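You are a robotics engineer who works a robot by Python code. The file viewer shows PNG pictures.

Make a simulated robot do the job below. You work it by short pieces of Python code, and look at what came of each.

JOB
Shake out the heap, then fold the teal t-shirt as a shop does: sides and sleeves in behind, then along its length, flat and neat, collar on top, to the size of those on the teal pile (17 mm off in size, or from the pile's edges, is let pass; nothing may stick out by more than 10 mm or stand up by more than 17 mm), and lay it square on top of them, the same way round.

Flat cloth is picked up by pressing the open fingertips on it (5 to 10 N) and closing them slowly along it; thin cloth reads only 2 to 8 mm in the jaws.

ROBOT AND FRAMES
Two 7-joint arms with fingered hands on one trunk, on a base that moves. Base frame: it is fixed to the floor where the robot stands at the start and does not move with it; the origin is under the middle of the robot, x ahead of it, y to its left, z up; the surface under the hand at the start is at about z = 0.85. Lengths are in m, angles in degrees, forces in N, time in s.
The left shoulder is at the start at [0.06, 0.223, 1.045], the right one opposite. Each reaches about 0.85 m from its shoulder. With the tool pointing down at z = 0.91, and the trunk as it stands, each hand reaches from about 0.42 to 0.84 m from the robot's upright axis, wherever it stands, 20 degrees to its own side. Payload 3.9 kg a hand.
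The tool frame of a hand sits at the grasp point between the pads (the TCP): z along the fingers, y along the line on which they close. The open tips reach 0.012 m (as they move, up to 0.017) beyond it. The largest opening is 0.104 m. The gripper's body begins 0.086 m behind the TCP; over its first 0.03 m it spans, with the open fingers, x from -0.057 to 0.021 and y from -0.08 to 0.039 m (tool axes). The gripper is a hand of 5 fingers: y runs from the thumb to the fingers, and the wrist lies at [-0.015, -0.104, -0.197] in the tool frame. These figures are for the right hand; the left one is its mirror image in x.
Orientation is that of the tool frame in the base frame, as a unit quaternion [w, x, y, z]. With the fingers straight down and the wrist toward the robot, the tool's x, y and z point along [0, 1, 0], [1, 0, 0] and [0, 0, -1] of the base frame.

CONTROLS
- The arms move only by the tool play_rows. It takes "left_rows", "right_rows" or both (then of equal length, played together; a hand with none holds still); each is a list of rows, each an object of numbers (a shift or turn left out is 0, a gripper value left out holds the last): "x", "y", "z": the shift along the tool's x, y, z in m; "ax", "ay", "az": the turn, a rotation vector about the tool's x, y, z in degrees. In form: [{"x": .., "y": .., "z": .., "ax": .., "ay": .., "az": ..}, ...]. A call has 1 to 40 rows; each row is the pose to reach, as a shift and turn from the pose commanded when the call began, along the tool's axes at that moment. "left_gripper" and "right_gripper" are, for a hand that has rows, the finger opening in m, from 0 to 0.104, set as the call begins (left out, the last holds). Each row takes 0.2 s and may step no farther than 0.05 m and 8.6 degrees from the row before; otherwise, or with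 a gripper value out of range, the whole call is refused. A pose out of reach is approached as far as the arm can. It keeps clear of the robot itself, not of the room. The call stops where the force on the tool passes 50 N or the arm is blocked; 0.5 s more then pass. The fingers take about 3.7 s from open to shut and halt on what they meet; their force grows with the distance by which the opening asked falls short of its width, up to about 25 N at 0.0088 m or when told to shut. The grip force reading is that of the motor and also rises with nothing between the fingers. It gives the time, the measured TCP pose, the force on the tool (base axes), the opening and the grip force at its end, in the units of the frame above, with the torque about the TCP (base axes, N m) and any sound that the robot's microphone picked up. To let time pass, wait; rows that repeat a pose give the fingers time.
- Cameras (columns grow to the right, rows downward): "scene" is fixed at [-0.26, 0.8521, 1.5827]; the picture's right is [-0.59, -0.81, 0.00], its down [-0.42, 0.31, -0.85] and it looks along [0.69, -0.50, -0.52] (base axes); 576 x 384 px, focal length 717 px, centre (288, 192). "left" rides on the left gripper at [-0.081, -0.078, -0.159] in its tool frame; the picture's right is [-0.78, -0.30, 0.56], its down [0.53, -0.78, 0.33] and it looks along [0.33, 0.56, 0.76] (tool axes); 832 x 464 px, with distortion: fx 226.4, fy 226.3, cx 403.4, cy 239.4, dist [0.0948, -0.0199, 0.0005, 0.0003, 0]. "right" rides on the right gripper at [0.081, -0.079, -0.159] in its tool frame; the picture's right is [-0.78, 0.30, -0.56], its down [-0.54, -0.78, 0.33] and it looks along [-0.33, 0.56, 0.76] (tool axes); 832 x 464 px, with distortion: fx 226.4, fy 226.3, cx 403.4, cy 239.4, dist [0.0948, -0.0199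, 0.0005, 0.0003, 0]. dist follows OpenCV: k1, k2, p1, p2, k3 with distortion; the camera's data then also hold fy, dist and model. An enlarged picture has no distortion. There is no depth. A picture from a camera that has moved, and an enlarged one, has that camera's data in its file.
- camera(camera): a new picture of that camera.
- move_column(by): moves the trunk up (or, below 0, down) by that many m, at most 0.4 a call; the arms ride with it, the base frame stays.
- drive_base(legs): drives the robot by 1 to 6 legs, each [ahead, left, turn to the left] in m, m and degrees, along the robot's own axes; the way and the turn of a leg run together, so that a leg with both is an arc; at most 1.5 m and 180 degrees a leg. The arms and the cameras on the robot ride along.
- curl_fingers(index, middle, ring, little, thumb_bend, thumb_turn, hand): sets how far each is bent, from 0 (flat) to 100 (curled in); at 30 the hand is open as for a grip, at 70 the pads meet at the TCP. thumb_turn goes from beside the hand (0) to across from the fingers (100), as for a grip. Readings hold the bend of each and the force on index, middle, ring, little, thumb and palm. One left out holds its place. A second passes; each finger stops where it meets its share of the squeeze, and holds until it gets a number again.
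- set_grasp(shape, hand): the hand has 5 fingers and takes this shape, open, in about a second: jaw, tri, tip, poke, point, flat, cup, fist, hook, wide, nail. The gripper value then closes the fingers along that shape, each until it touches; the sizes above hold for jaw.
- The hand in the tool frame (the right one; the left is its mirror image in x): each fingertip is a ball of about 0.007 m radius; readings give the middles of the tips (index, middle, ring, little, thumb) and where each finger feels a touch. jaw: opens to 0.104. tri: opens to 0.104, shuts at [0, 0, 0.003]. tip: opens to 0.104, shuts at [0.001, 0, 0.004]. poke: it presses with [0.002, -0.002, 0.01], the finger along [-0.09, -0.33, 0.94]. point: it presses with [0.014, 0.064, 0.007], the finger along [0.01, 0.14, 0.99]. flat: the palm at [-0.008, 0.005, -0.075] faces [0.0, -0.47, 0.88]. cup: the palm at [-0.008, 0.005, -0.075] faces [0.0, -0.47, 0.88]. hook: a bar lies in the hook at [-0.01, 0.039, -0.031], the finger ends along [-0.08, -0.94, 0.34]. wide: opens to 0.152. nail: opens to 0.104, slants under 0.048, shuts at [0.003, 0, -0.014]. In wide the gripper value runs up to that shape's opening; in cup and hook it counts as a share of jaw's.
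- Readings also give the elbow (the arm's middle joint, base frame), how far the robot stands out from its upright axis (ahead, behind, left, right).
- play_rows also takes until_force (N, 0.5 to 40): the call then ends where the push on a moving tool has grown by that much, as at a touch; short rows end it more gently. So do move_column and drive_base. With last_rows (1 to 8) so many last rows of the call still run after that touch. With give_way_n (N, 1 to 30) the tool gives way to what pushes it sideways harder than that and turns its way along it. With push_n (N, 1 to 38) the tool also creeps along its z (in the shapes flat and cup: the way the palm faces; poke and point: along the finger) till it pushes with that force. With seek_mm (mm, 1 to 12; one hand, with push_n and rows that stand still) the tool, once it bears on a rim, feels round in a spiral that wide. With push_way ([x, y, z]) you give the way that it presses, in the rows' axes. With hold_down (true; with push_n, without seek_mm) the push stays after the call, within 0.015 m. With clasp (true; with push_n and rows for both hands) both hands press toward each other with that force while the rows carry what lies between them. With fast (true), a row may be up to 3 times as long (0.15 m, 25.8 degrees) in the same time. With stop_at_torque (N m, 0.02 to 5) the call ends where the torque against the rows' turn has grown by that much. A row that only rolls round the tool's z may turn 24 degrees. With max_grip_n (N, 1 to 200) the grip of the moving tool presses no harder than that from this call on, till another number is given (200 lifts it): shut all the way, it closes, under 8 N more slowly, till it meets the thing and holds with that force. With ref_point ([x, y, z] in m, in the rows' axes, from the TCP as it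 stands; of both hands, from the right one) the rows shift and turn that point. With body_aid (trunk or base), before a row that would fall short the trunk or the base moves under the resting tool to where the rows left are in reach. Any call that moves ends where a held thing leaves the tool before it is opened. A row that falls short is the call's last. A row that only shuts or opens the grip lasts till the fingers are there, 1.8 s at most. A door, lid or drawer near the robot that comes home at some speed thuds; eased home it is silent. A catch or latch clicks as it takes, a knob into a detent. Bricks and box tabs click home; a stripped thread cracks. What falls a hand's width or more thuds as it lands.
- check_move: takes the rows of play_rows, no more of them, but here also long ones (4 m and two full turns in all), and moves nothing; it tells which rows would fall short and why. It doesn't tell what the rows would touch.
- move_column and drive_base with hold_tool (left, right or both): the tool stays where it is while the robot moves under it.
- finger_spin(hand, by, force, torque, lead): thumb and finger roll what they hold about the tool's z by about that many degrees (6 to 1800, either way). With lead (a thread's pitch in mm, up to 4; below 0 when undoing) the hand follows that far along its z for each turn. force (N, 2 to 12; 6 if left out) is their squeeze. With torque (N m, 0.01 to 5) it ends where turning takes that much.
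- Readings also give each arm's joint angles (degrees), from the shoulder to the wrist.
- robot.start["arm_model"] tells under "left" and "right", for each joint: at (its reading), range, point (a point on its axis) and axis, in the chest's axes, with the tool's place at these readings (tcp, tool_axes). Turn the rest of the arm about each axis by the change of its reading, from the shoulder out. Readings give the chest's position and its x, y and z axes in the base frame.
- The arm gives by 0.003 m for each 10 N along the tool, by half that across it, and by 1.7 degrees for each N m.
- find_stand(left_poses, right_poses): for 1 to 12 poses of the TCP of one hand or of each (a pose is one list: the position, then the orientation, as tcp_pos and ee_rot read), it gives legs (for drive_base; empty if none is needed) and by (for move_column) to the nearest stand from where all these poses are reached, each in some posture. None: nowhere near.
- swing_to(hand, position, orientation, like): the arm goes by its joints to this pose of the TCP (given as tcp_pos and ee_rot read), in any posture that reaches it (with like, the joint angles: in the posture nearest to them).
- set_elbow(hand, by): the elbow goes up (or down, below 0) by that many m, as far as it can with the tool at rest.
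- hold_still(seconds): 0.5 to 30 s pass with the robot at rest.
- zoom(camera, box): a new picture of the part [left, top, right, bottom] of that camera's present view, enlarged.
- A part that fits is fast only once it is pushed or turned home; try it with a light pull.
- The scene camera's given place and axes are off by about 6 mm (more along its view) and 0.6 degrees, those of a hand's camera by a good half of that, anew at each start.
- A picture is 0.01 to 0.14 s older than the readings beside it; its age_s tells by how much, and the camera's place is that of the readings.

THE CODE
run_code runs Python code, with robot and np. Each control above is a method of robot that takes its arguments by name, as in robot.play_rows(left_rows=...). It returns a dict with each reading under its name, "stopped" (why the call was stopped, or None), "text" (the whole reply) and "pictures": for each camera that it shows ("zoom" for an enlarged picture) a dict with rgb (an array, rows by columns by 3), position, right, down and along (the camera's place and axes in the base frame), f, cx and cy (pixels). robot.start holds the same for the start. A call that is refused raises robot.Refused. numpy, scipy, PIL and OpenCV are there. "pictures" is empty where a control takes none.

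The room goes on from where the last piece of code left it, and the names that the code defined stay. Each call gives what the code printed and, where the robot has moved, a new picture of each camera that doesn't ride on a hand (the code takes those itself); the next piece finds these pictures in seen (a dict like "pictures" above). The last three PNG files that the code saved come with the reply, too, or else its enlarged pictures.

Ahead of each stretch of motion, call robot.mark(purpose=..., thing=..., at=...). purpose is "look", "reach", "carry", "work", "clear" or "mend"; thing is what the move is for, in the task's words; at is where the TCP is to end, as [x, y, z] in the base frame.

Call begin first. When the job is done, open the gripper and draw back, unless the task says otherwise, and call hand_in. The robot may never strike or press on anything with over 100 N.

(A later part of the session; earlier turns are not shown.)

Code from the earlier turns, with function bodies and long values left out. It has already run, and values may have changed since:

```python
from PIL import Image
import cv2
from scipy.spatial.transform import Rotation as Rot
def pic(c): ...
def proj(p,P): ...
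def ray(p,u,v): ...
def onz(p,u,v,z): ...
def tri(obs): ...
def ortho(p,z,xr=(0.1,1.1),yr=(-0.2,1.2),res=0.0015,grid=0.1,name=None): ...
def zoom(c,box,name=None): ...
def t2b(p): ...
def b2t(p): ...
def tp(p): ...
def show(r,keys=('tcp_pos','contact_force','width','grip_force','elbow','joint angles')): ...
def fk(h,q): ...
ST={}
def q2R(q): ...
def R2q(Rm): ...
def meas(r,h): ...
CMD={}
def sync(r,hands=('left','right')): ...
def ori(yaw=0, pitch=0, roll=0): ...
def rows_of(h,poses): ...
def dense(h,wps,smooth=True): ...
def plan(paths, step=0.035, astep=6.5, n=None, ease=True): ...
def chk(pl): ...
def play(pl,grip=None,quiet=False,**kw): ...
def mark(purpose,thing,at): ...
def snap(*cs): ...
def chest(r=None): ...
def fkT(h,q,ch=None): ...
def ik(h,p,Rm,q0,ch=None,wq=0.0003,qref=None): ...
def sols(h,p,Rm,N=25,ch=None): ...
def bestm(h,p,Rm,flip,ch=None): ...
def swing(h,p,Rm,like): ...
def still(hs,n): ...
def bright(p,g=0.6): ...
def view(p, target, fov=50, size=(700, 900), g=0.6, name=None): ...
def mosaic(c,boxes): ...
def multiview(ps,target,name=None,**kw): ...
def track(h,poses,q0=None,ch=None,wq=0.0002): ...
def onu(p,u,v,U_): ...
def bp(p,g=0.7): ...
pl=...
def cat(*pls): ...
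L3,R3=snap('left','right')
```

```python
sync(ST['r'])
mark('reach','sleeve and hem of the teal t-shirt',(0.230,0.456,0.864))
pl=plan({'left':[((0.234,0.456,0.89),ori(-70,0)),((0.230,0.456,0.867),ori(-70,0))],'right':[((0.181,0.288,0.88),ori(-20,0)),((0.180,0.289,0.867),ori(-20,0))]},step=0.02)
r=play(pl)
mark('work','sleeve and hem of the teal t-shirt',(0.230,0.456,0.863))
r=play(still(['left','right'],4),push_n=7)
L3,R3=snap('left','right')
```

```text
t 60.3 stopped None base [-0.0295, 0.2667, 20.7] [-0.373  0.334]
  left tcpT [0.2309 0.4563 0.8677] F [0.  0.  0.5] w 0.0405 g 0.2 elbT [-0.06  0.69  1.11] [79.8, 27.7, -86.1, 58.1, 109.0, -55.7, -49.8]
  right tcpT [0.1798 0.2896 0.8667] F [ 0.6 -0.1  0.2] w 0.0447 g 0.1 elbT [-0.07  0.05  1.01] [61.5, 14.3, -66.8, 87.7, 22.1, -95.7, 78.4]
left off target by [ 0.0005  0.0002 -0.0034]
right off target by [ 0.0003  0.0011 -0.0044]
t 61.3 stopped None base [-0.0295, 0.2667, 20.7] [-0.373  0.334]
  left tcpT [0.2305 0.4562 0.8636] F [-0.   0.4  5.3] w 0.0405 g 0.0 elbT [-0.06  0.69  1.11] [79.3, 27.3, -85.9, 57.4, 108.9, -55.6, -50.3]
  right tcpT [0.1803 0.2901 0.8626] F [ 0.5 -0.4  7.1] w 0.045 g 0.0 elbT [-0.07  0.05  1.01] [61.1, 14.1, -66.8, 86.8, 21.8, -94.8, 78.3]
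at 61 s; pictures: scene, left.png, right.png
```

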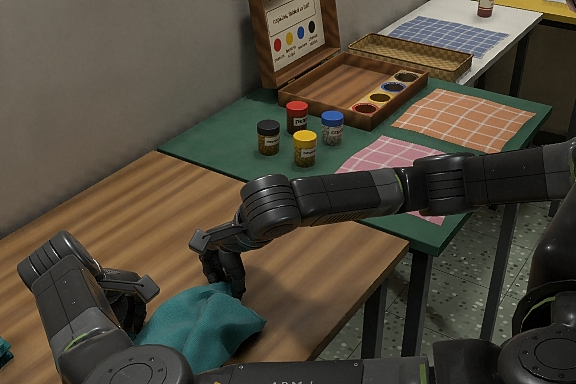

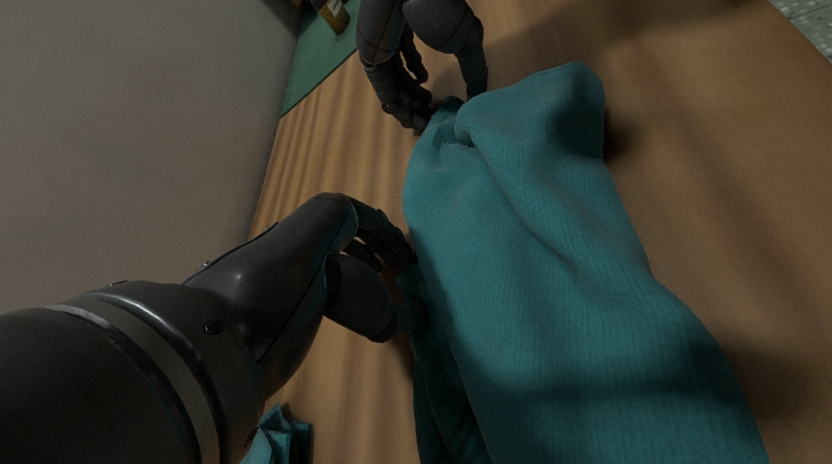

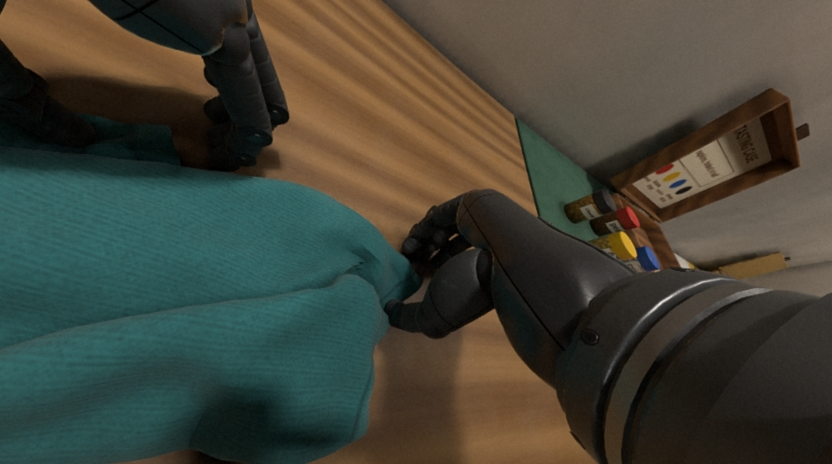

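```python
r=play(still(['left','right'],6),grip={'left':0.0,'right':0.0},push_n=7)
mark('work','teal t-shirt',(0.26,0.50,0.95))
pl=plan({'left':[((0.232,0.458,0.89),ori(-70,0)),((0.26,0.50,0.96),ori(-55,0))],'right':[((0.181,0.289,0.89),ori(-20,0)),((0.22,0.24,0.95),ori(-5,0))]},step=0.025)
r=play(pl); sync(r)
L3,R3=snap('left','right')
```

```text
left off target by [-0.0003  0.0006  0.0001]
right off target by [-0.0003  0.0007  0.0009]
t 64.7 stopped None base [-0.0295, 0.2667, 20.7] [-0.373  0.334]
  left tcpT [0.2302 0.4567 0.8637] F [-0.8  0.8  6.7] w 0.0 g 24.9 elbT [-0.06  0.69  1.11] [79.1, 27.4, -85.7, 57.4, 108.9, -55.6, -50.4]
  right tcpT [0.18   0.2908 0.8635] F [-0.4  0.7  6.5] w 0.0 g 24.9 elbT [-0.07  0.05  1.01] [61.2, 14.1, -66.8, 86.9, 21.8, -94.9, 78.4]
t 66.8 stopped None base [-0.0295, 0.2667, 20.7] [-0.373  0.334]
  left tcpT [0.2601 0.5002 0.9571] F [-0.1  0.   0.1] w 0.0 g 24.9 elbT [-0.07  0.72  1.16] [88.9, 32.5, -86.5, 60.5, 105.9, -57.5, -32.7]
  right tcpT [0.2208 0.2391 0.9465] F [ 0.3  0.1 -0.3] w 0.0 g 24.5 elbT [-0.06  0.    1.06] [68.6, 22.4, -59.7, 88.0, 34.4, -88.6, 56.0]
at 67 s; pictures: scene, left.png, right.png
```

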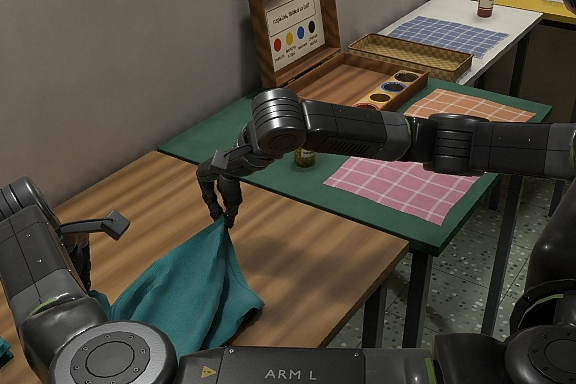

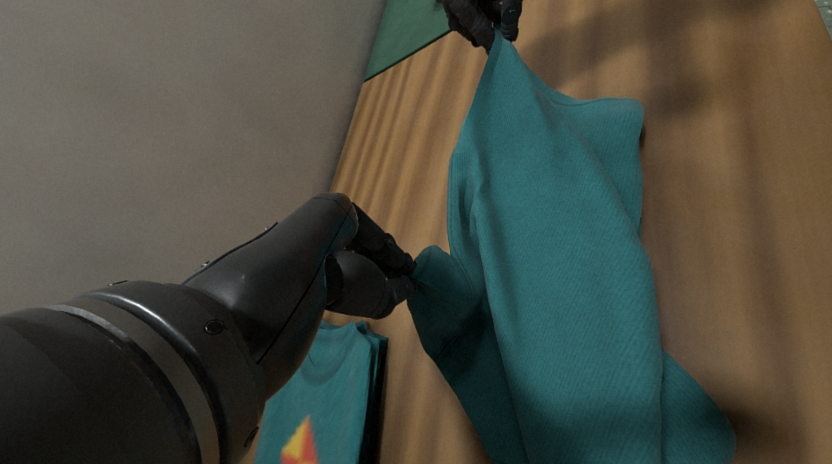

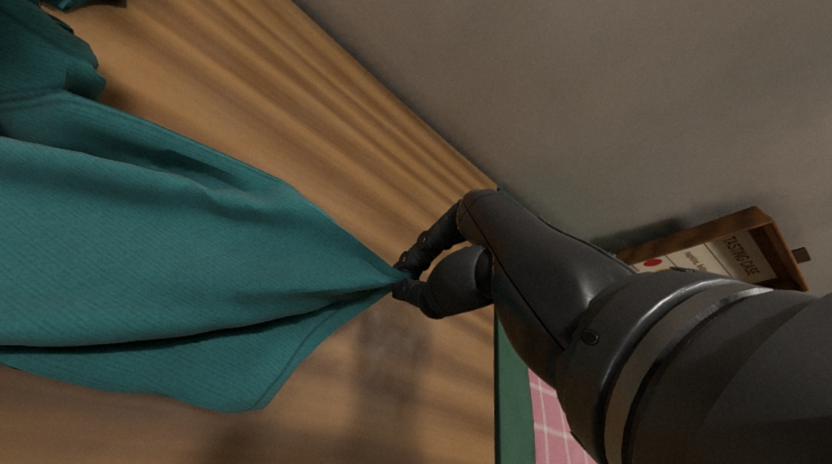

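```python
mark('work','teal t-shirt',(0.12,0.40,1.36))
pl=plan({'left':[((0.22,0.47,1.16),ori(-35,15)),((0.13,0.40,1.36),ori(-25,30))],'right':[((0.21,0.19,1.11),ori(10,15)),((0.13,0.115,1.28),ori(20,30))]},step=0.035)
print(len(pl['left']),chk(pl))
```

```text
15 every row is in reach
left fingertips at the last pose, as now bent (base frame): [[0.422, 0.498, 1.356], [0.425, 0.514, 1.355], [0.419, 0.531, 1.358], [0.417, 0.547, 1.37], [0.414, 0.506, 1.354]]
right fingertips at the last pose, as now bent (base frame): [[0.515, 0.245, 1.277], [0.526, 0.236, 1.276], [0.536, 0.218, 1.278], [0.543, 0.203, 1.29], [0.512, 0.232, 1.269]]
at 67 s; pictures: scene
```

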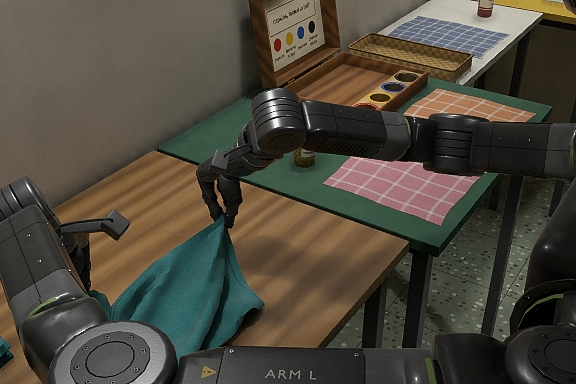

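```python
r=play(pl); sync(r)
L3,R3=snap('left','right')
```

```text
t 71.1 stopped None base [-0.0295, 0.2667, 20.7] [-0.373  0.334]
  left tcpT [0.1304 0.3967 1.3586] F [-1.3 -0.5 -0.9] w 0.0 g 25.2 elbT [-0.14  0.74  1.34] [130.1, 37.2, -81.6, 97.5, 80.5, -65.1, 45.6]
  right tcpT [0.1293 0.1148 1.2789] F [ 0.6  0.1 -0.6] w 0.0 g 24.9 elbT [-0.13 -0.13  1.16] [85.6, 50.6, -32.7, 111.3, 66.6, -83.8, 28.9]
at 72 s; pictures: scene, left.png, right.png
```

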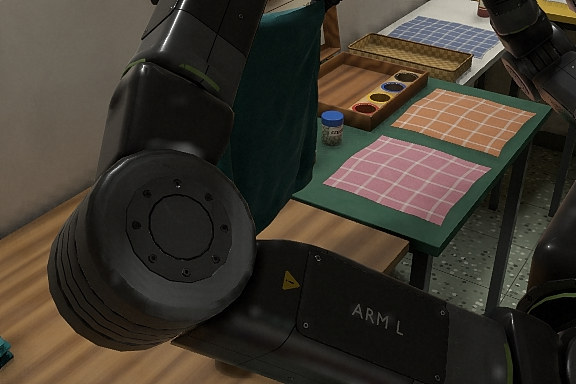

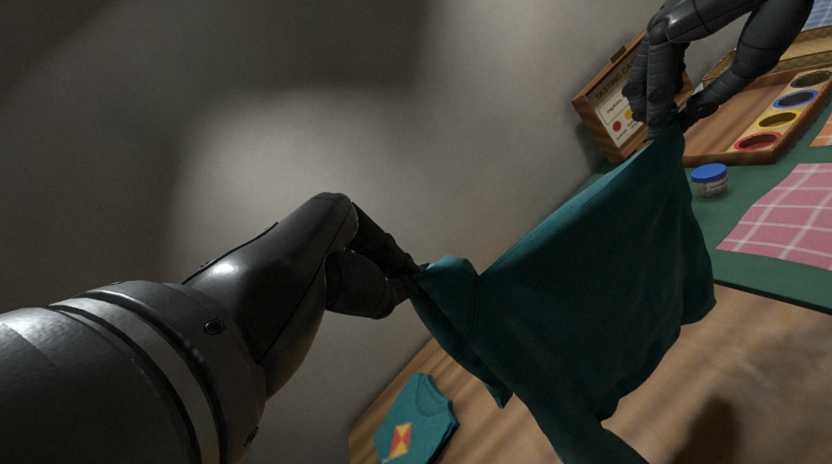

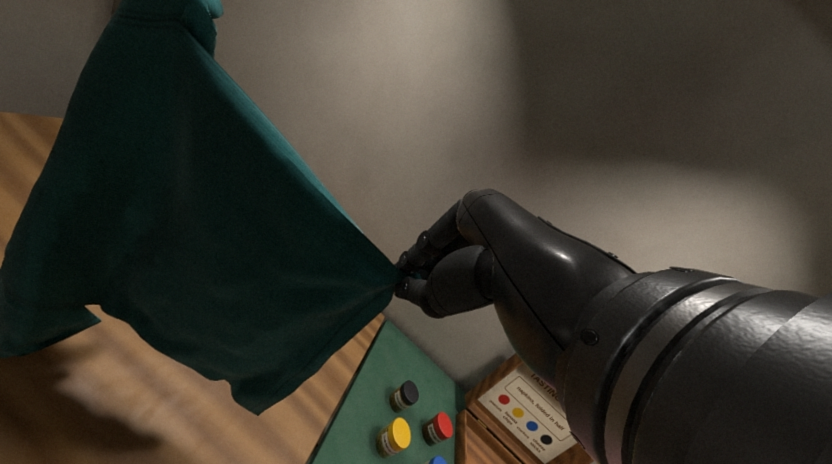

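```python
def vplane(p,u0,vr=(0.0,0.62),zr=(0.85,1.42),res=0.0008,name=None,g=0.45):
    zs_=np.arange(zr[1],zr[0],-res); vs=np.arange(vr[1],vr[0],-res)
    Z,Y=np.meshgrid(zs_,vs,indexing='ij')
    uv=np.nan_to_num(proj(p,np.stack([np.full_like(Z,u0),Y,Z],-1)),nan=-10).astype(np.float32)
    im=cv2.remap(bright(p,g),uv[...,0],uv[...,1],cv2.INTER_CUBIC); ov=im.copy()
    for z in np.arange(0.9,zr[1],0.05):
        k=int((zr[1]-z)/res); cv2.line(ov,(0,k),(im.shape[1],k),(255,255,255),1); cv2.putText(im,f'{z:.2f}',(2,k-2),0,0.4,(255,255,0),1);cv2.putText(ov,f'{z:.2f}',(2,k-2),0,0.4,(255,255,0),1)
    for v in np.arange(0.05,vr[1],0.05):
        k=int((vr[1]-v)/res); cv2.line(ov,(k,0),(k,im.shape[0]),(255,255,255),1); cv2.putText(im,f'{v:.2f}',(k+2,12),0,0.4,(255,255,0),1);cv2.putText(ov,f'{v:.2f}',(k+2,12),0,0.4,(255,255,0),1)
    im=cv2.addWeighted(ov,0.2,im,0.8,0)
    if name: Image.fromarray(im).save(name)
vplane(R3,0.13,name='o1.png'); vplane(L3,0.13,name='o2.png')
z=tp(zoom('left',[390,100,730,464])); Image.fromarray(bright(z,0.45)).save('z1.png')
```

```text
at 74 s; pictures: o1.png, o2.png, z1.png
```

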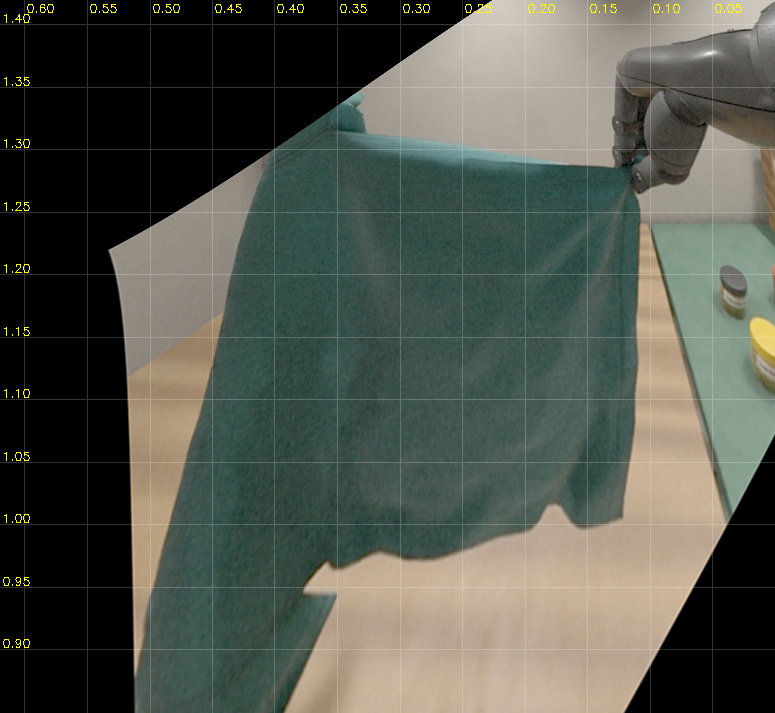

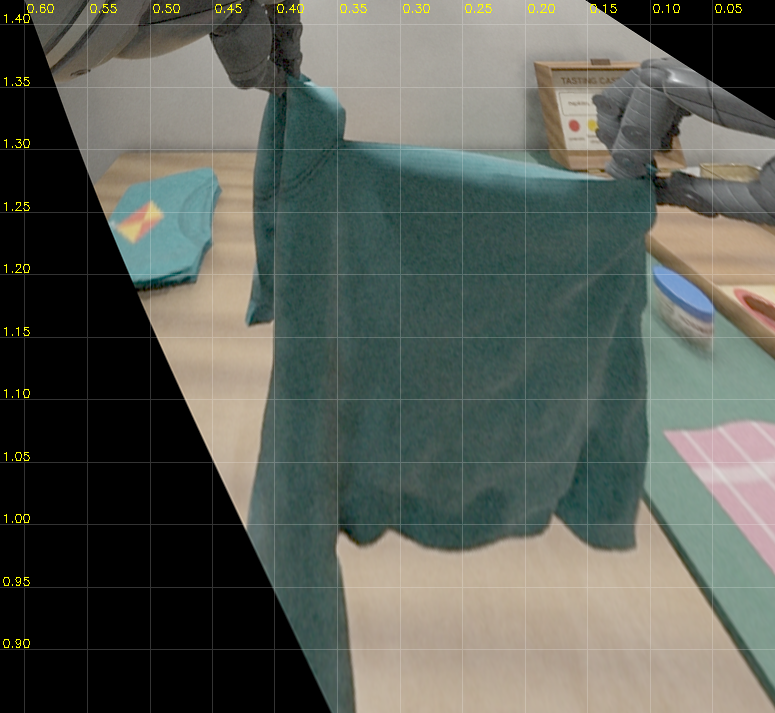

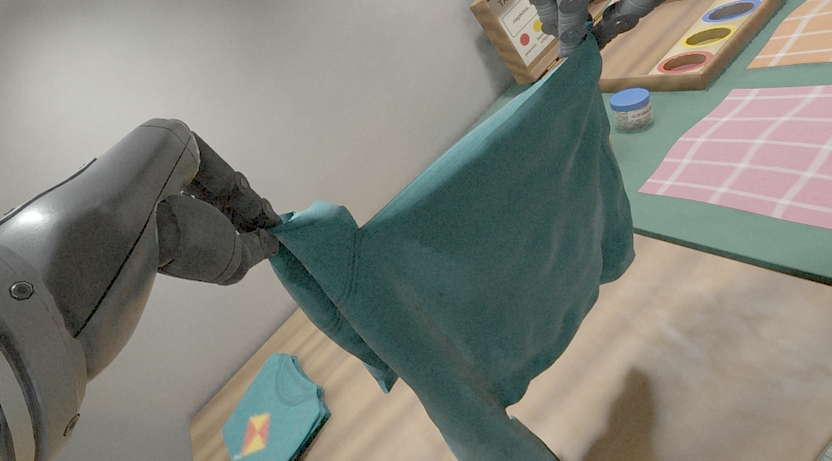

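```python
mark('work','teal t-shirt',(0.13,0.40,1.36))
pl=plan({'left':[((0.13,0.395,1.365),ori(-5,30))],'right':[((0.13,0.103,1.385),ori(20,35))]},step=0.035)
r=play(pl); sync(r)
sh={h:[(CMD[h][0]+np.array([du,0,dz]),CMD[h][1]) for du,dz in ((0.01,0.035),(-0.01,-0.035),(0.01,0.035),(-0.01,-0.035),(0,0.0),(0,0.0))] for h in ('left','right')}
r=play(sh,fast=True); sync(r)
L3,R3=snap('left','right')
vplane(R3,0.13,name='o1.png'); vplane(L3,0.13,name='o2.png')
z=tp(zoom('left',[390,100,830,464])); Image.fromarray(bright(z,0.45)).save('z1.png')
```

```text
t 75.8 stopped None base [-0.0295, 0.2667, 20.7] [-0.373  0.334]
  left tcpT [0.1289 0.3962 1.3647] F [-0.8 -0.5 -0.8] w 0.0 g 25.1 elbT [-0.14  0.7   1.38] [137.0, 29.3, -87.4, 97.3, 71.4, -79.9, 66.2]
  right tcpT [0.1291 0.1026 1.3843] F [ 0.4  0.4 -0.9] w 0.0 g 24.8 elbT [-0.11 -0.11  1.22] [99.8, 44.5, -32.2, 98.4, 67.2, -88.8, 23.3]
t 77.4 stopped None base [-0.0295, 0.2667, 20.7] [-0.373  0.334]
  left tcpT [0.1284 0.3965 1.3653] F [-0.9 -0.4 -0.8] w 0.0 g 25.1 elbT [-0.14  0.7   1.38] [137.2, 29.2, -87.4, 97.2, 71.6, -79.9, 66.2]
  right tcpT [0.1292 0.1031 1.3846] F [ 0.3  0.2 -0.8] w 0.0 g 25.2 elbT [-0.12 -0.11  1.22] [100.4, 44.9, -33.1, 98.3, 67.7, -88.3, 23.5]
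at 79 s; pictures: scene, o1.png, o2.png, z1.png
```

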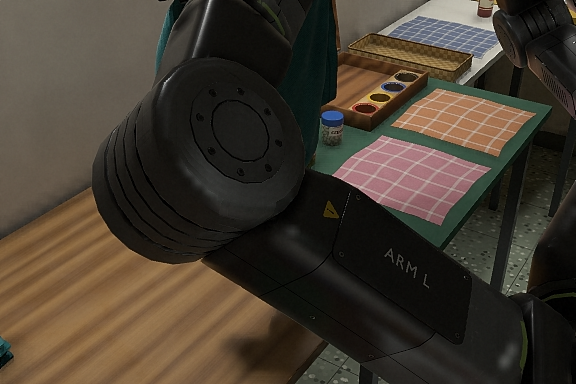

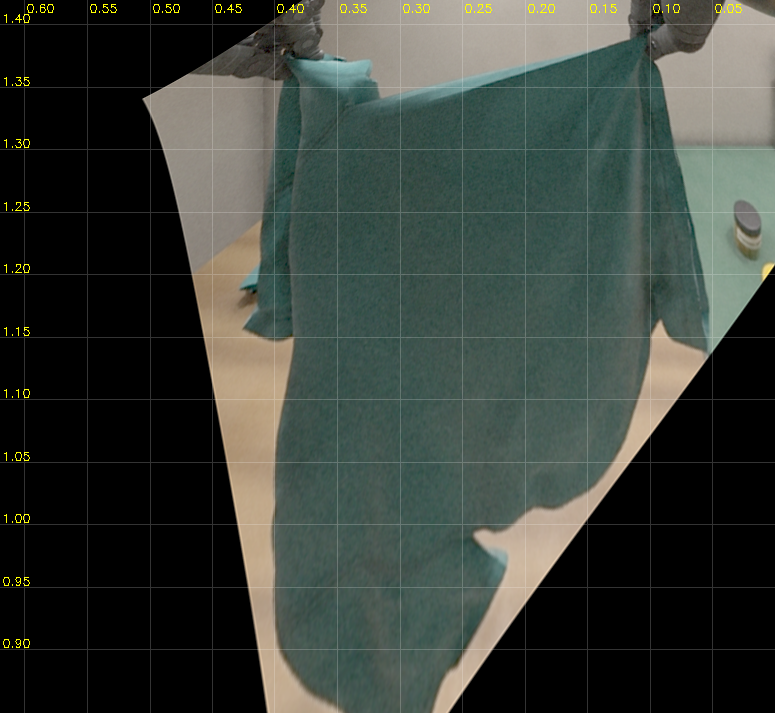

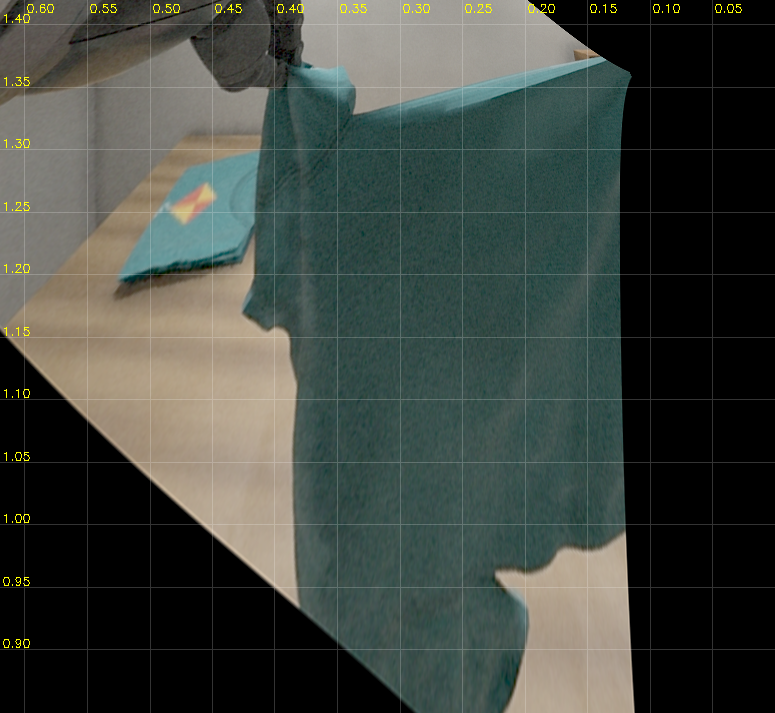

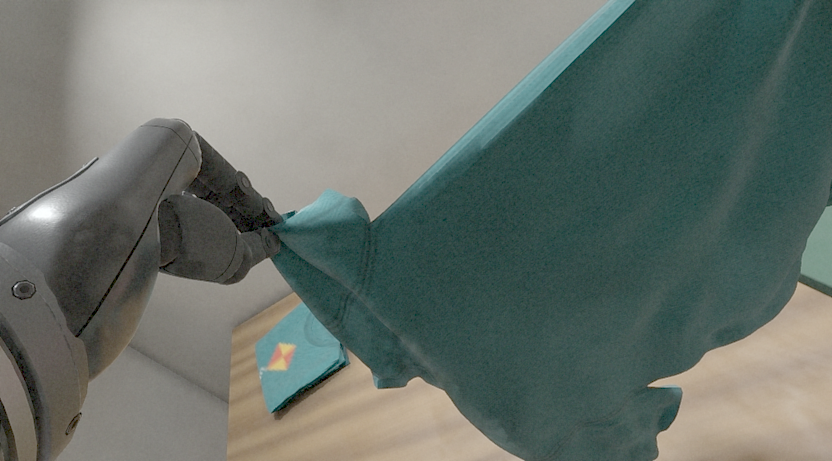

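```python
def chest_at(ub,vb,head=0,low=1.0):
    # low=1: trunk as at the start, low=0: 0.12 higher
    pos=np.array([-0.0185+0.04*low,0.0,1.174-0.123*low]); pit=2.3+7.8*low
    Rz=Rot.from_euler('z',head,degrees=True).as_matrix()
    return np.array([ub,vb,0])+Rz@pos, Rz@Rot.from_euler('y',pit,degrees=True).as_matrix()
print(chest(),chest_at(-0.373,0.334,0,0))
def bm(h,p,o,ch): return bestm(h,p,ori(*o),False,ch)
for lab,ch,Lp,Lo,Rp,Ro in [('start',chest_at(-0.373,0.334,0,0),(0.02,0.50,1.365),(0,25),(0.02,0.21,1.315),(20,25)),
 ('low',chest_at(-0.373,0.334,0,1),(0.02,0.50,1.245),(0,25),(0.02,0.21,1.195),(20,25)),
 ('end',chest_at(-0.30,0.334,0,1),(0.47,0.39,0.875),(-15,15),(0.41,0.10,0.875),(20,10)),
 ('far pinch',chest_at(-0.30,0.30,0,1),(0.46,0.40,0.863),(-15,0),(0.40,0.10,0.863),(0,0)),
 ('far end',chest_at(-0.30,0.30,0,1),(0.23,0.40,0.87),(0,0),(0.30,0.10,0.87),(0,0)),
 ('near pinch',chest_at(-0.30,0.30,0,1),(0.06,0.40,0.863),(15,0),(0.12,0.10,0.863),(0,0)),
 ('near pinch',chest_at(-0.36,0.30,0,1),(0.06,0.40,0.863),(15,0),(0.12,0.10,0.863),(0,0))]:
    print(lab,bm('left',Lp,Lo,ch),bm('right',Rp,Ro,ch))
```

```text
(array([-0.3913,  0.3338,  1.1739]), array([[ 0.9992, -0.0028,  0.0409],
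       [ 0.0028,  1.    , -0.0004],
       [-0.0409,  0.0005,  0.9992]])) (array([-0.3915,  0.334 ,  1.174 ]), array([[ 0.9992,  0.    ,  0.0401],
       [ 0.    ,  1.    ,  0.    ],
       [-0.0401,  0.    ,  0.9992]]))
start (14, array([ 135.,   45.,  -69.,  113.,   80., -101.,   64.])) (24, array([126.,  50., -67., 120.,  83., -84.,  56.]))
low (10, array([ 147.,   46.,  -67.,  115.,   85., -105.,   67.])) (20, array([133.,  49., -58., 124.,  86., -92.,  60.]))
end (38, array([101.,  15., -93.,  55.,  63., -42.,  38.])) (61, array([ 98.,  42., -86.,  73.,  77., -47.,  14.]))
far pinch (34, array([ 99.,  11., -83.,  38.,  76., -58.,  15.])) (52, array([102.,  33., -91.,  71.,  67., -63.,  44.]))
far end (31, array([103.,  37., -90., 113.,  57., -82.,  78.])) (44, array([105.,  46., -92., 100.,  62., -70.,  59.]))
near pinch (-99, None) (4, array([ 97.,  62., -83., 140.,  57., -86.,  78.]))
near pinch (11, array([ 107.,   34.,  -94.,  133.,   60., -100.,  111.])) (17, array([ 76.,  53., -59., 127.,  51., -92.,  63.]))
at 79 s; pictures: none, as the robot has not moved
```

```python
mark('work','teal t-shirt',(0.05,0.50,1.365))
pl=plan({'left':[((0.05,0.50,1.365),ori(5,30))],'right':[((0.05,0.212,1.312),ori(15,30))]},step=0.025)
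print(chk(pl)[:300])
r=play(pl); sync(r)
L3,R3=snap('left','right')
vplane(R3,0.05,vr=(0.1,0.72),name='o1.png'); vplane(L3,0.05,vr=(0.1,0.72),name='o2.png')
```

```text
every row is in reach
left fingertips at the last pose, as now bent (base frame): [[0.314, 0.567, 1.362], [0.309, 0.583, 1.36], [0.296, 0.595, 1.364], [0.286, 0.608, 1.375], [0.303, 0.571, 1.359]]
right fingertips at the last pose, as now bent (base frame): [[0.407, 0.309, 1.31], [0.421, 0.294, 1.31
t 81.7 stopped None base [-0.0295, 0.2667, 20.7] [-0.373  0.334]
  left tcpT [0.0504 0.4991 1.3645] F [-0.6 -0.3 -0.9] w 0.0 g 25.6 elbT [-0.2   0.77  1.37] [144.3, 44.2, -86.0, 113.4, 76.0, -92.6, 71.2]
  right tcpT [0.0499 0.2127 1.3127] F [ 0.4  0.  -0.5] w 0.0 g 24.9 elbT [-0.1  -0.08  1.24] [103.4, 39.2, -43.6, 122.1, 63.4, -100.6, 54.7]
at 82 s; pictures: scene, right.png, o1.png, o2.png
```

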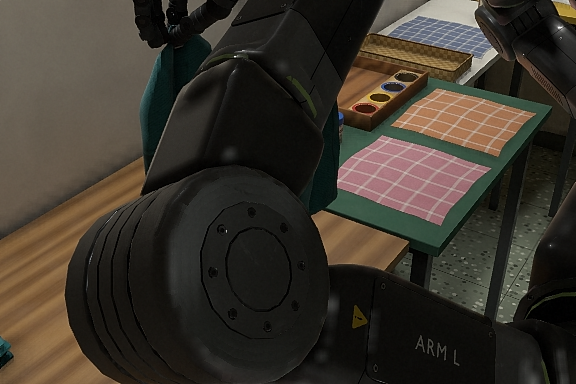

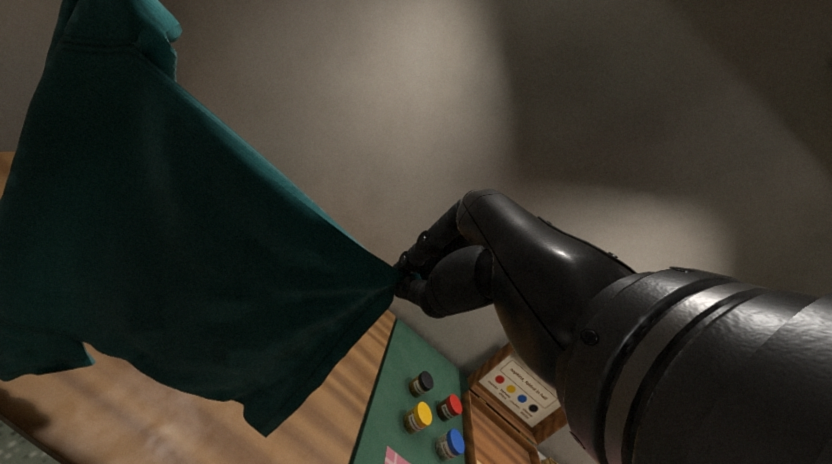

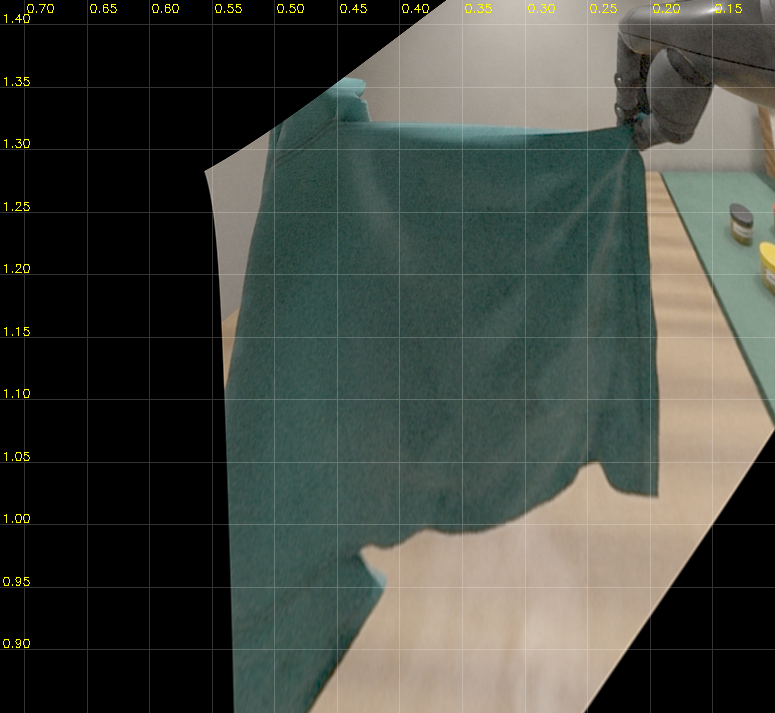

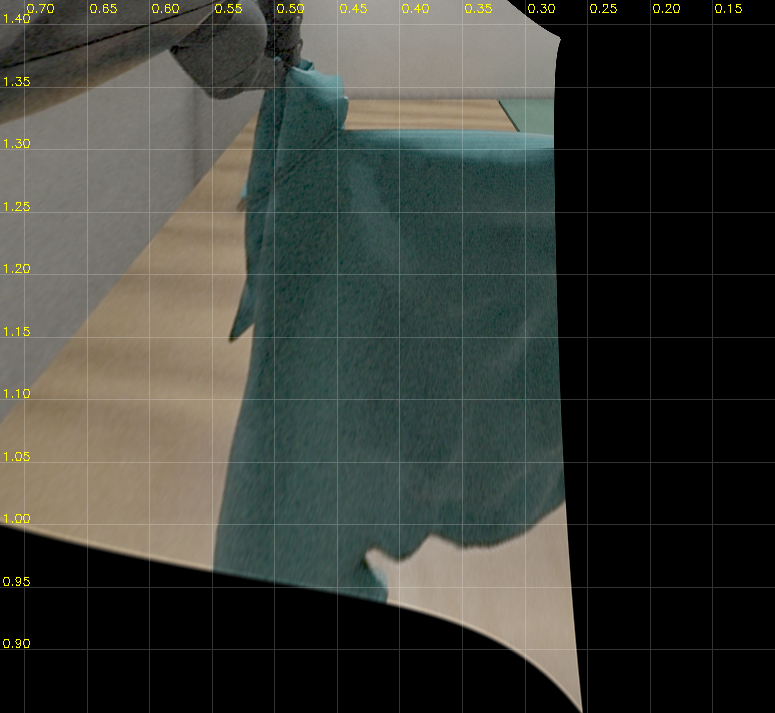

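```python
mark('work','teal t-shirt',(0.13,0.58,1.31))
pl=plan({'left':[((0.13,0.58,1.31),ori(-10,30))],'right':[((0.012,0.327,1.39),ori(0,35))]},step=0.025)
print(chk(pl)[:300])
```

```text
every row is in reach
left fingertips at the last pose, as now bent (base frame): [[0.359, 0.67, 1.308], [0.358, 0.687, 1.306], [0.349, 0.701, 1.31], [0.342, 0.716, 1.321], [0.35, 0.676, 1.305]]
right fingertips at the last pose, as now bent (base frame): [[0.334, 0.403, 1.387], [0.343, 0.385, 1.388
at 82 s; pictures: scene
```

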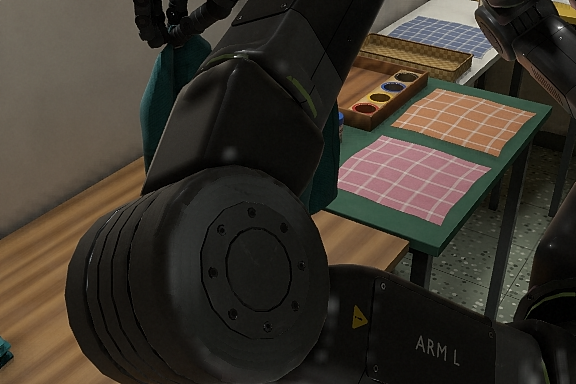

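```python
r=play(pl); sync(r)
L3,R3=snap('left','right')
view(R3,(0.07,0.45,1.15),fov=80,size=(800,800),g=0.45,name='v1.png')
view(L3,(0.07,0.45,1.15),fov=80,size=(800,800),g=0.45,name='v2.png');
```

```text
t 85.4 stopped None base [-0.0295, 0.2667, 20.7] [-0.373  0.334]
  left tcpT [0.1295 0.5801 1.3103] F [-1.2 -0.4 -0.6] w 0.0 g 24.5 elbT [-0.22  0.84  1.28] [130.7, 61.3, -87.2, 109.0, 75.8, -66.6, 44.0]
  right tcpT [0.0129 0.3261 1.3903] F [ 0.9  0.2 -0.7] w 0.0 g 24.8 elbT [-0.15  0.02  1.41] [140.7, 19.5, -73.9, 106.0, 70.4, -103.4, 81.2]
at 86 s; pictures: scene, right.png, v1.png, v2.png
```

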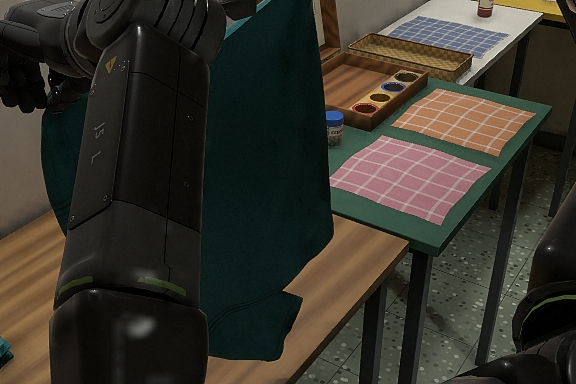

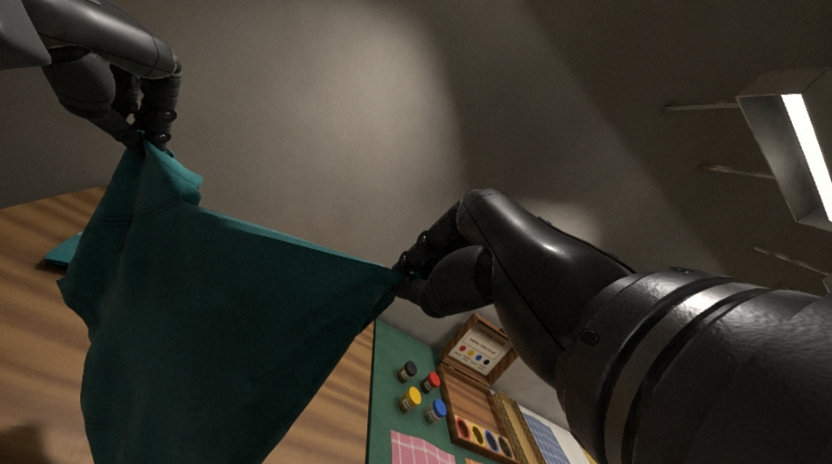

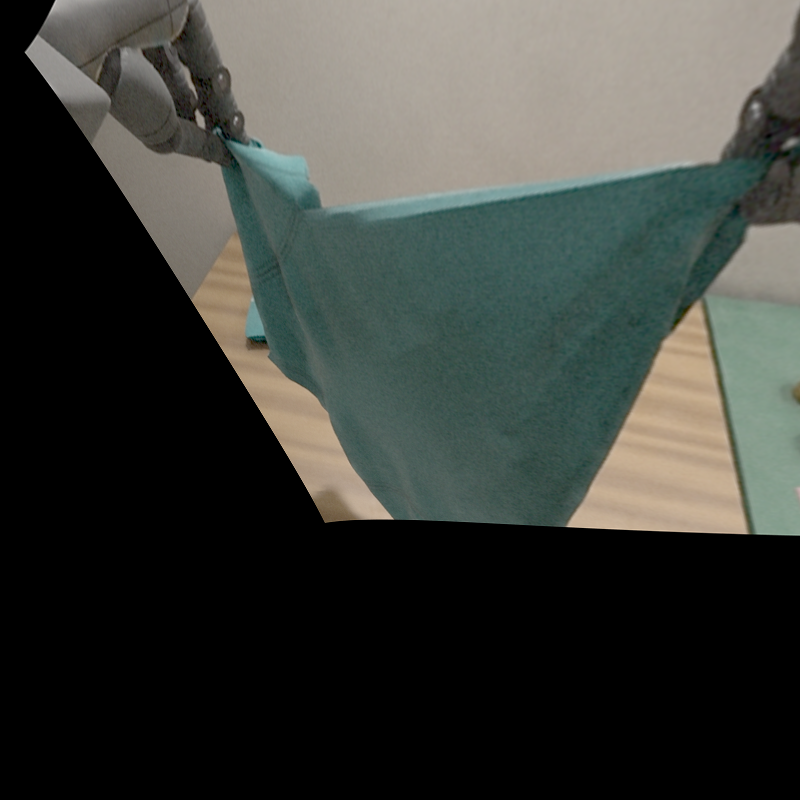

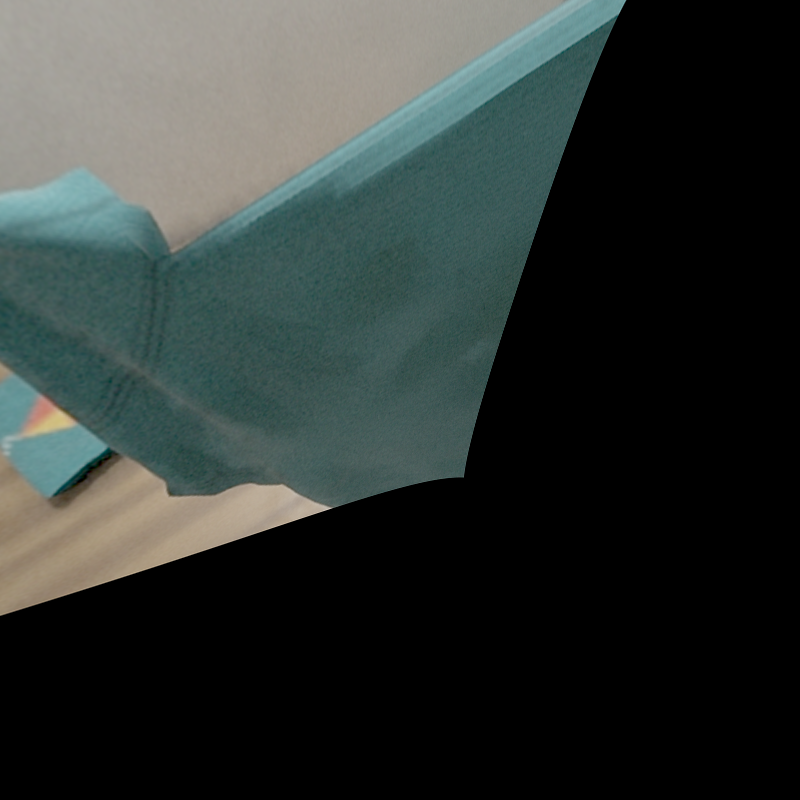

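```python
S3=tp(pic('scene'))
print([onu(S3,250,360,U_).round(3) for U_ in (0.0,0.03,0.06)])
mark('work','teal t-shirt',(0.29,0.49,1.11))
pl=plan({'left':[((0.14,0.575,1.26),ori(-12,25)),((0.29,0.485,1.11),ori(-20,15))],'right':[((0.022,0.322,1.34),ori(0,28)),((0.185,0.22,1.17),ori(5,10))]},step=0.025)
print(chk(pl)[:200])
r=play(pl); sync(r)
L3,R3=snap('left','right')
```

```text
[array([0.   , 0.463, 0.959]), array([0.03 , 0.424, 0.91 ]), array([0.06 , 0.384, 0.861])]
every row is in reach
left fingertips at the last pose, as now bent (base frame): [[0.541, 0.637, 1.106], [0.542, 0.654, 1.104], [0.537, 0.67, 1.109], [0.536, 0.686, 1.122], [0.533, 0.645, 1.106]]
rig
t 91.0 stopped None base [-0.0295, 0.2667, 20.7] [-0.373  0.334]
  left tcpT [0.2907 0.4849 1.1087] F [-0.8 -0.4 -0.2] w 0.0 g 25.1 elbT [-0.09  0.74  1.24] [107.5, 36.3, -96.4, 78.4, 77.8, -47.7, 30.2]
  right tcpT [0.1851 0.2216 1.1697] F [ 0.7  0.2 -0.8] w 0.0 g 25.1 elbT [-0.09 -0.06  1.27] [113.1, 36.1, -86.4, 98.3, 68.9, -78.0, 59.7]
at 91 s; pictures: scene, left.png, right.png
```

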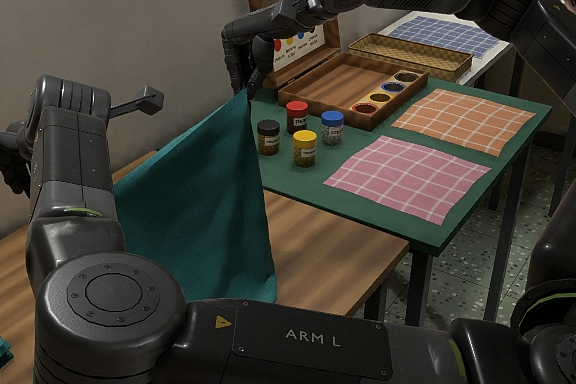

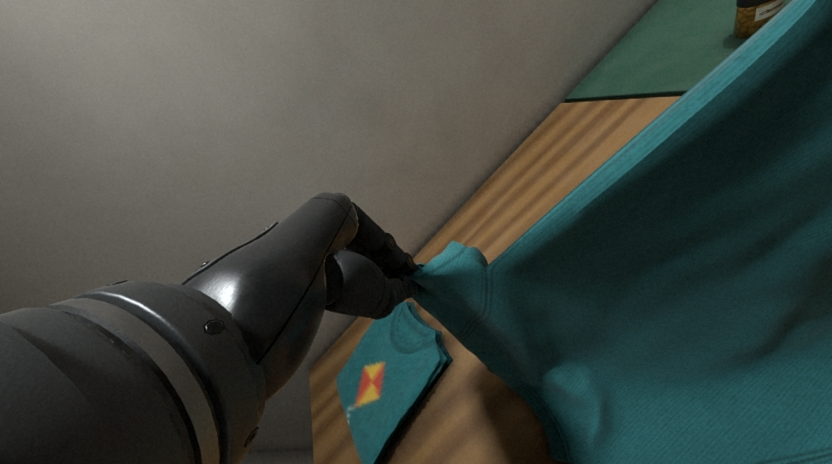

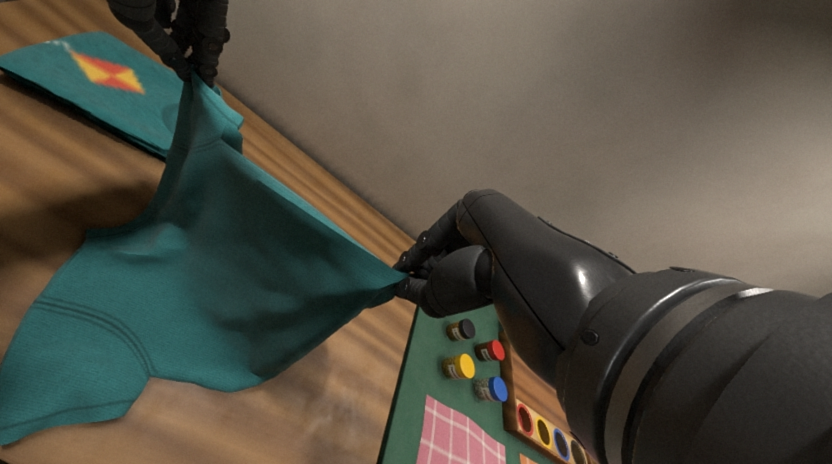

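```python
ortho(bp(R3),0.853,xr=(-0.05,0.55),yr=(0.0,0.7),res=0.001,grid=0.05,name='o1.png')
S3=tp(pic('scene')); ortho(bp(S3),0.853,xr=(-0.05,0.55),yr=(0.0,0.7),res=0.001,grid=0.05,name='o2.png')
z=tp(zoom('right',[140,250,420,420])); Image.fromarray(bright(z,0.5)).save('z1.png')
```

```text
at 92 s; pictures: o1.png, o2.png, z1.png
```

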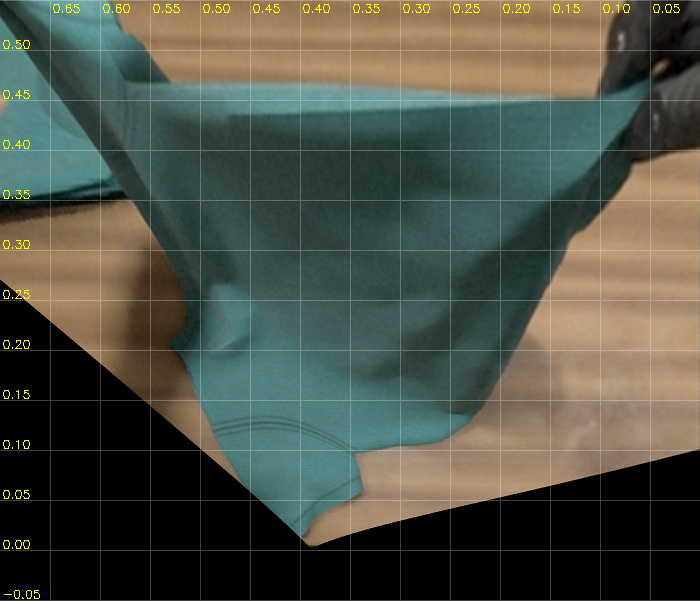

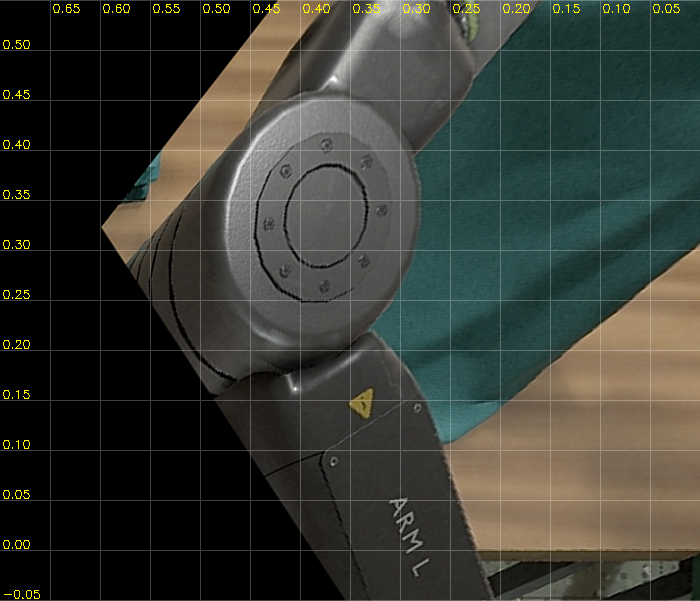

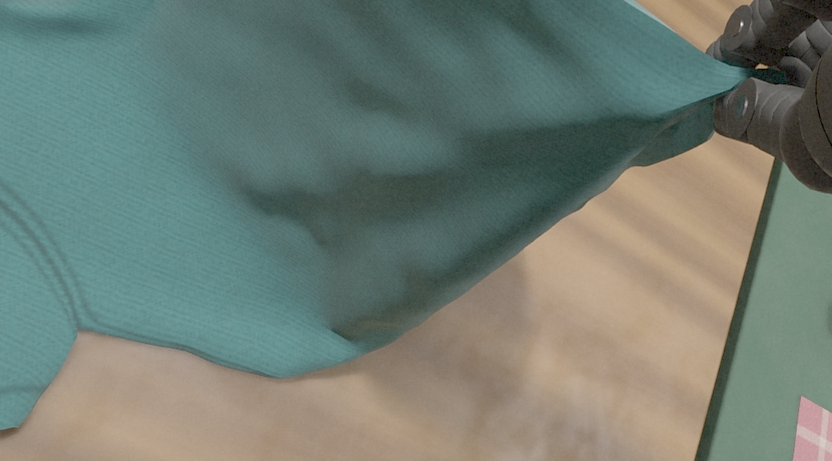

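```python
mark('work','teal t-shirt',(0.255,0.395,1.10))
pl=plan({'left':[((0.255,0.395,1.103),ori(-20,10))],'right':[((0.14,0.122,1.15),ori(10,5))]},step=0.022)
print(chk(pl)[:200])
r=play(pl); sync(r)
L3,R3=snap('left','right')
```

```text
every row is in reach
left fingertips at the last pose, as now bent (base frame): [[0.539, 0.54, 1.1], [0.54, 0.557, 1.099], [0.535, 0.573, 1.104], [0.536, 0.589, 1.116], [0.531, 0.548, 1.101]]
right 
t 94.8 stopped None base [-0.0295, 0.2667, 20.7] [-0.373  0.334]
  left tcpT [0.2541 0.396  1.1036] F [-0.6 -0.5  0.1] w 0.0 g 24.9 elbT [-0.07  0.69  1.26] [109.5, 27.3, -97.2, 81.7, 75.4, -54.7, 42.5]
  right tcpT [0.1401 0.1218 1.1499] F [ 0.8  0.5 -0.6] w 0.0 g 25.1 elbT [-0.16 -0.14  1.25] [112.1, 54.0, -84.7, 106.8, 77.9, -76.6, 45.4]
at 95 s; pictures: scene, left.png, right.png
```

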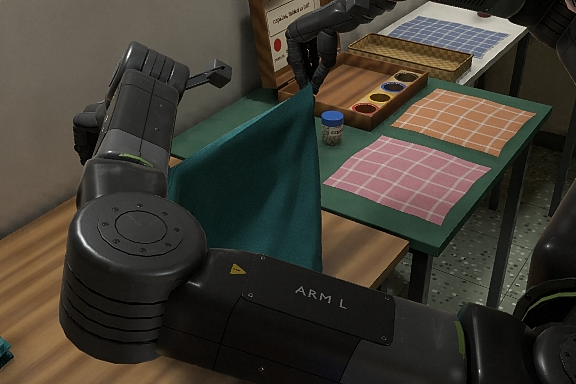

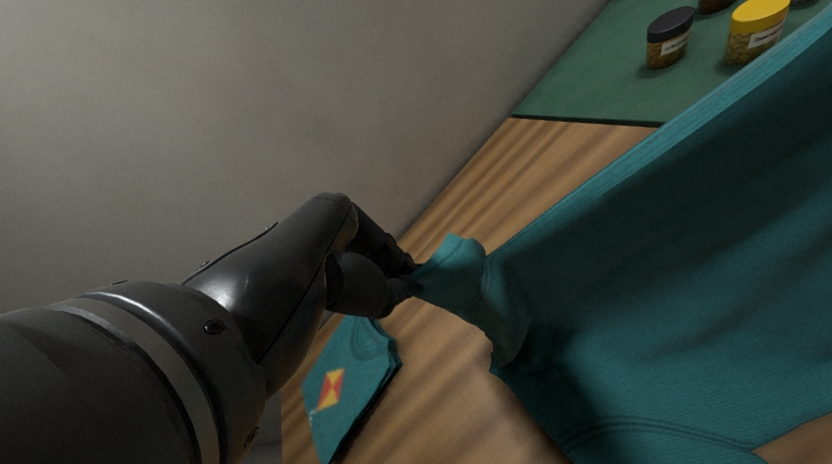

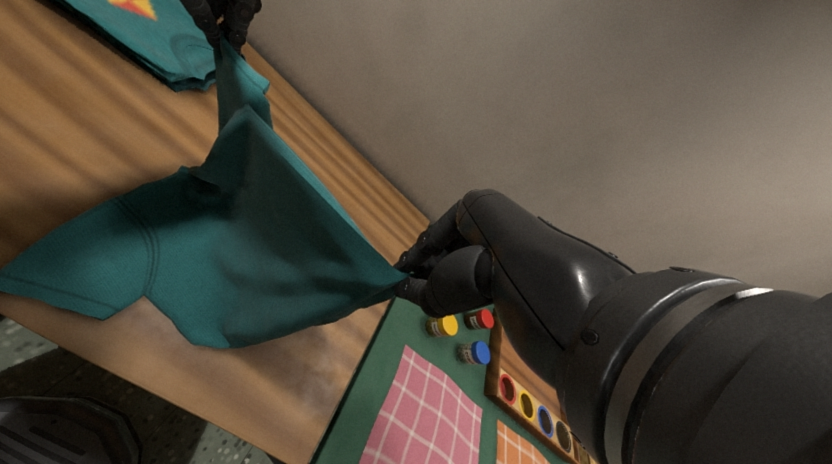

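```python
z=tp(zoom('right',[130,230,420,390])); Image.fromarray(bright(z,0.5)).save('z1.png')
z2=tp(zoom('scene',[150,70,400,290])); Image.fromarray(bright(z2,0.5)).save('z2.png')
ortho(bp(R3),0.853,xr=(-0.05,0.55),yr=(0.0,0.7),res=0.001,grid=0.05,name='o1.png');
```

```text
at 95 s; pictures: z1.png, z2.png, o1.png
```

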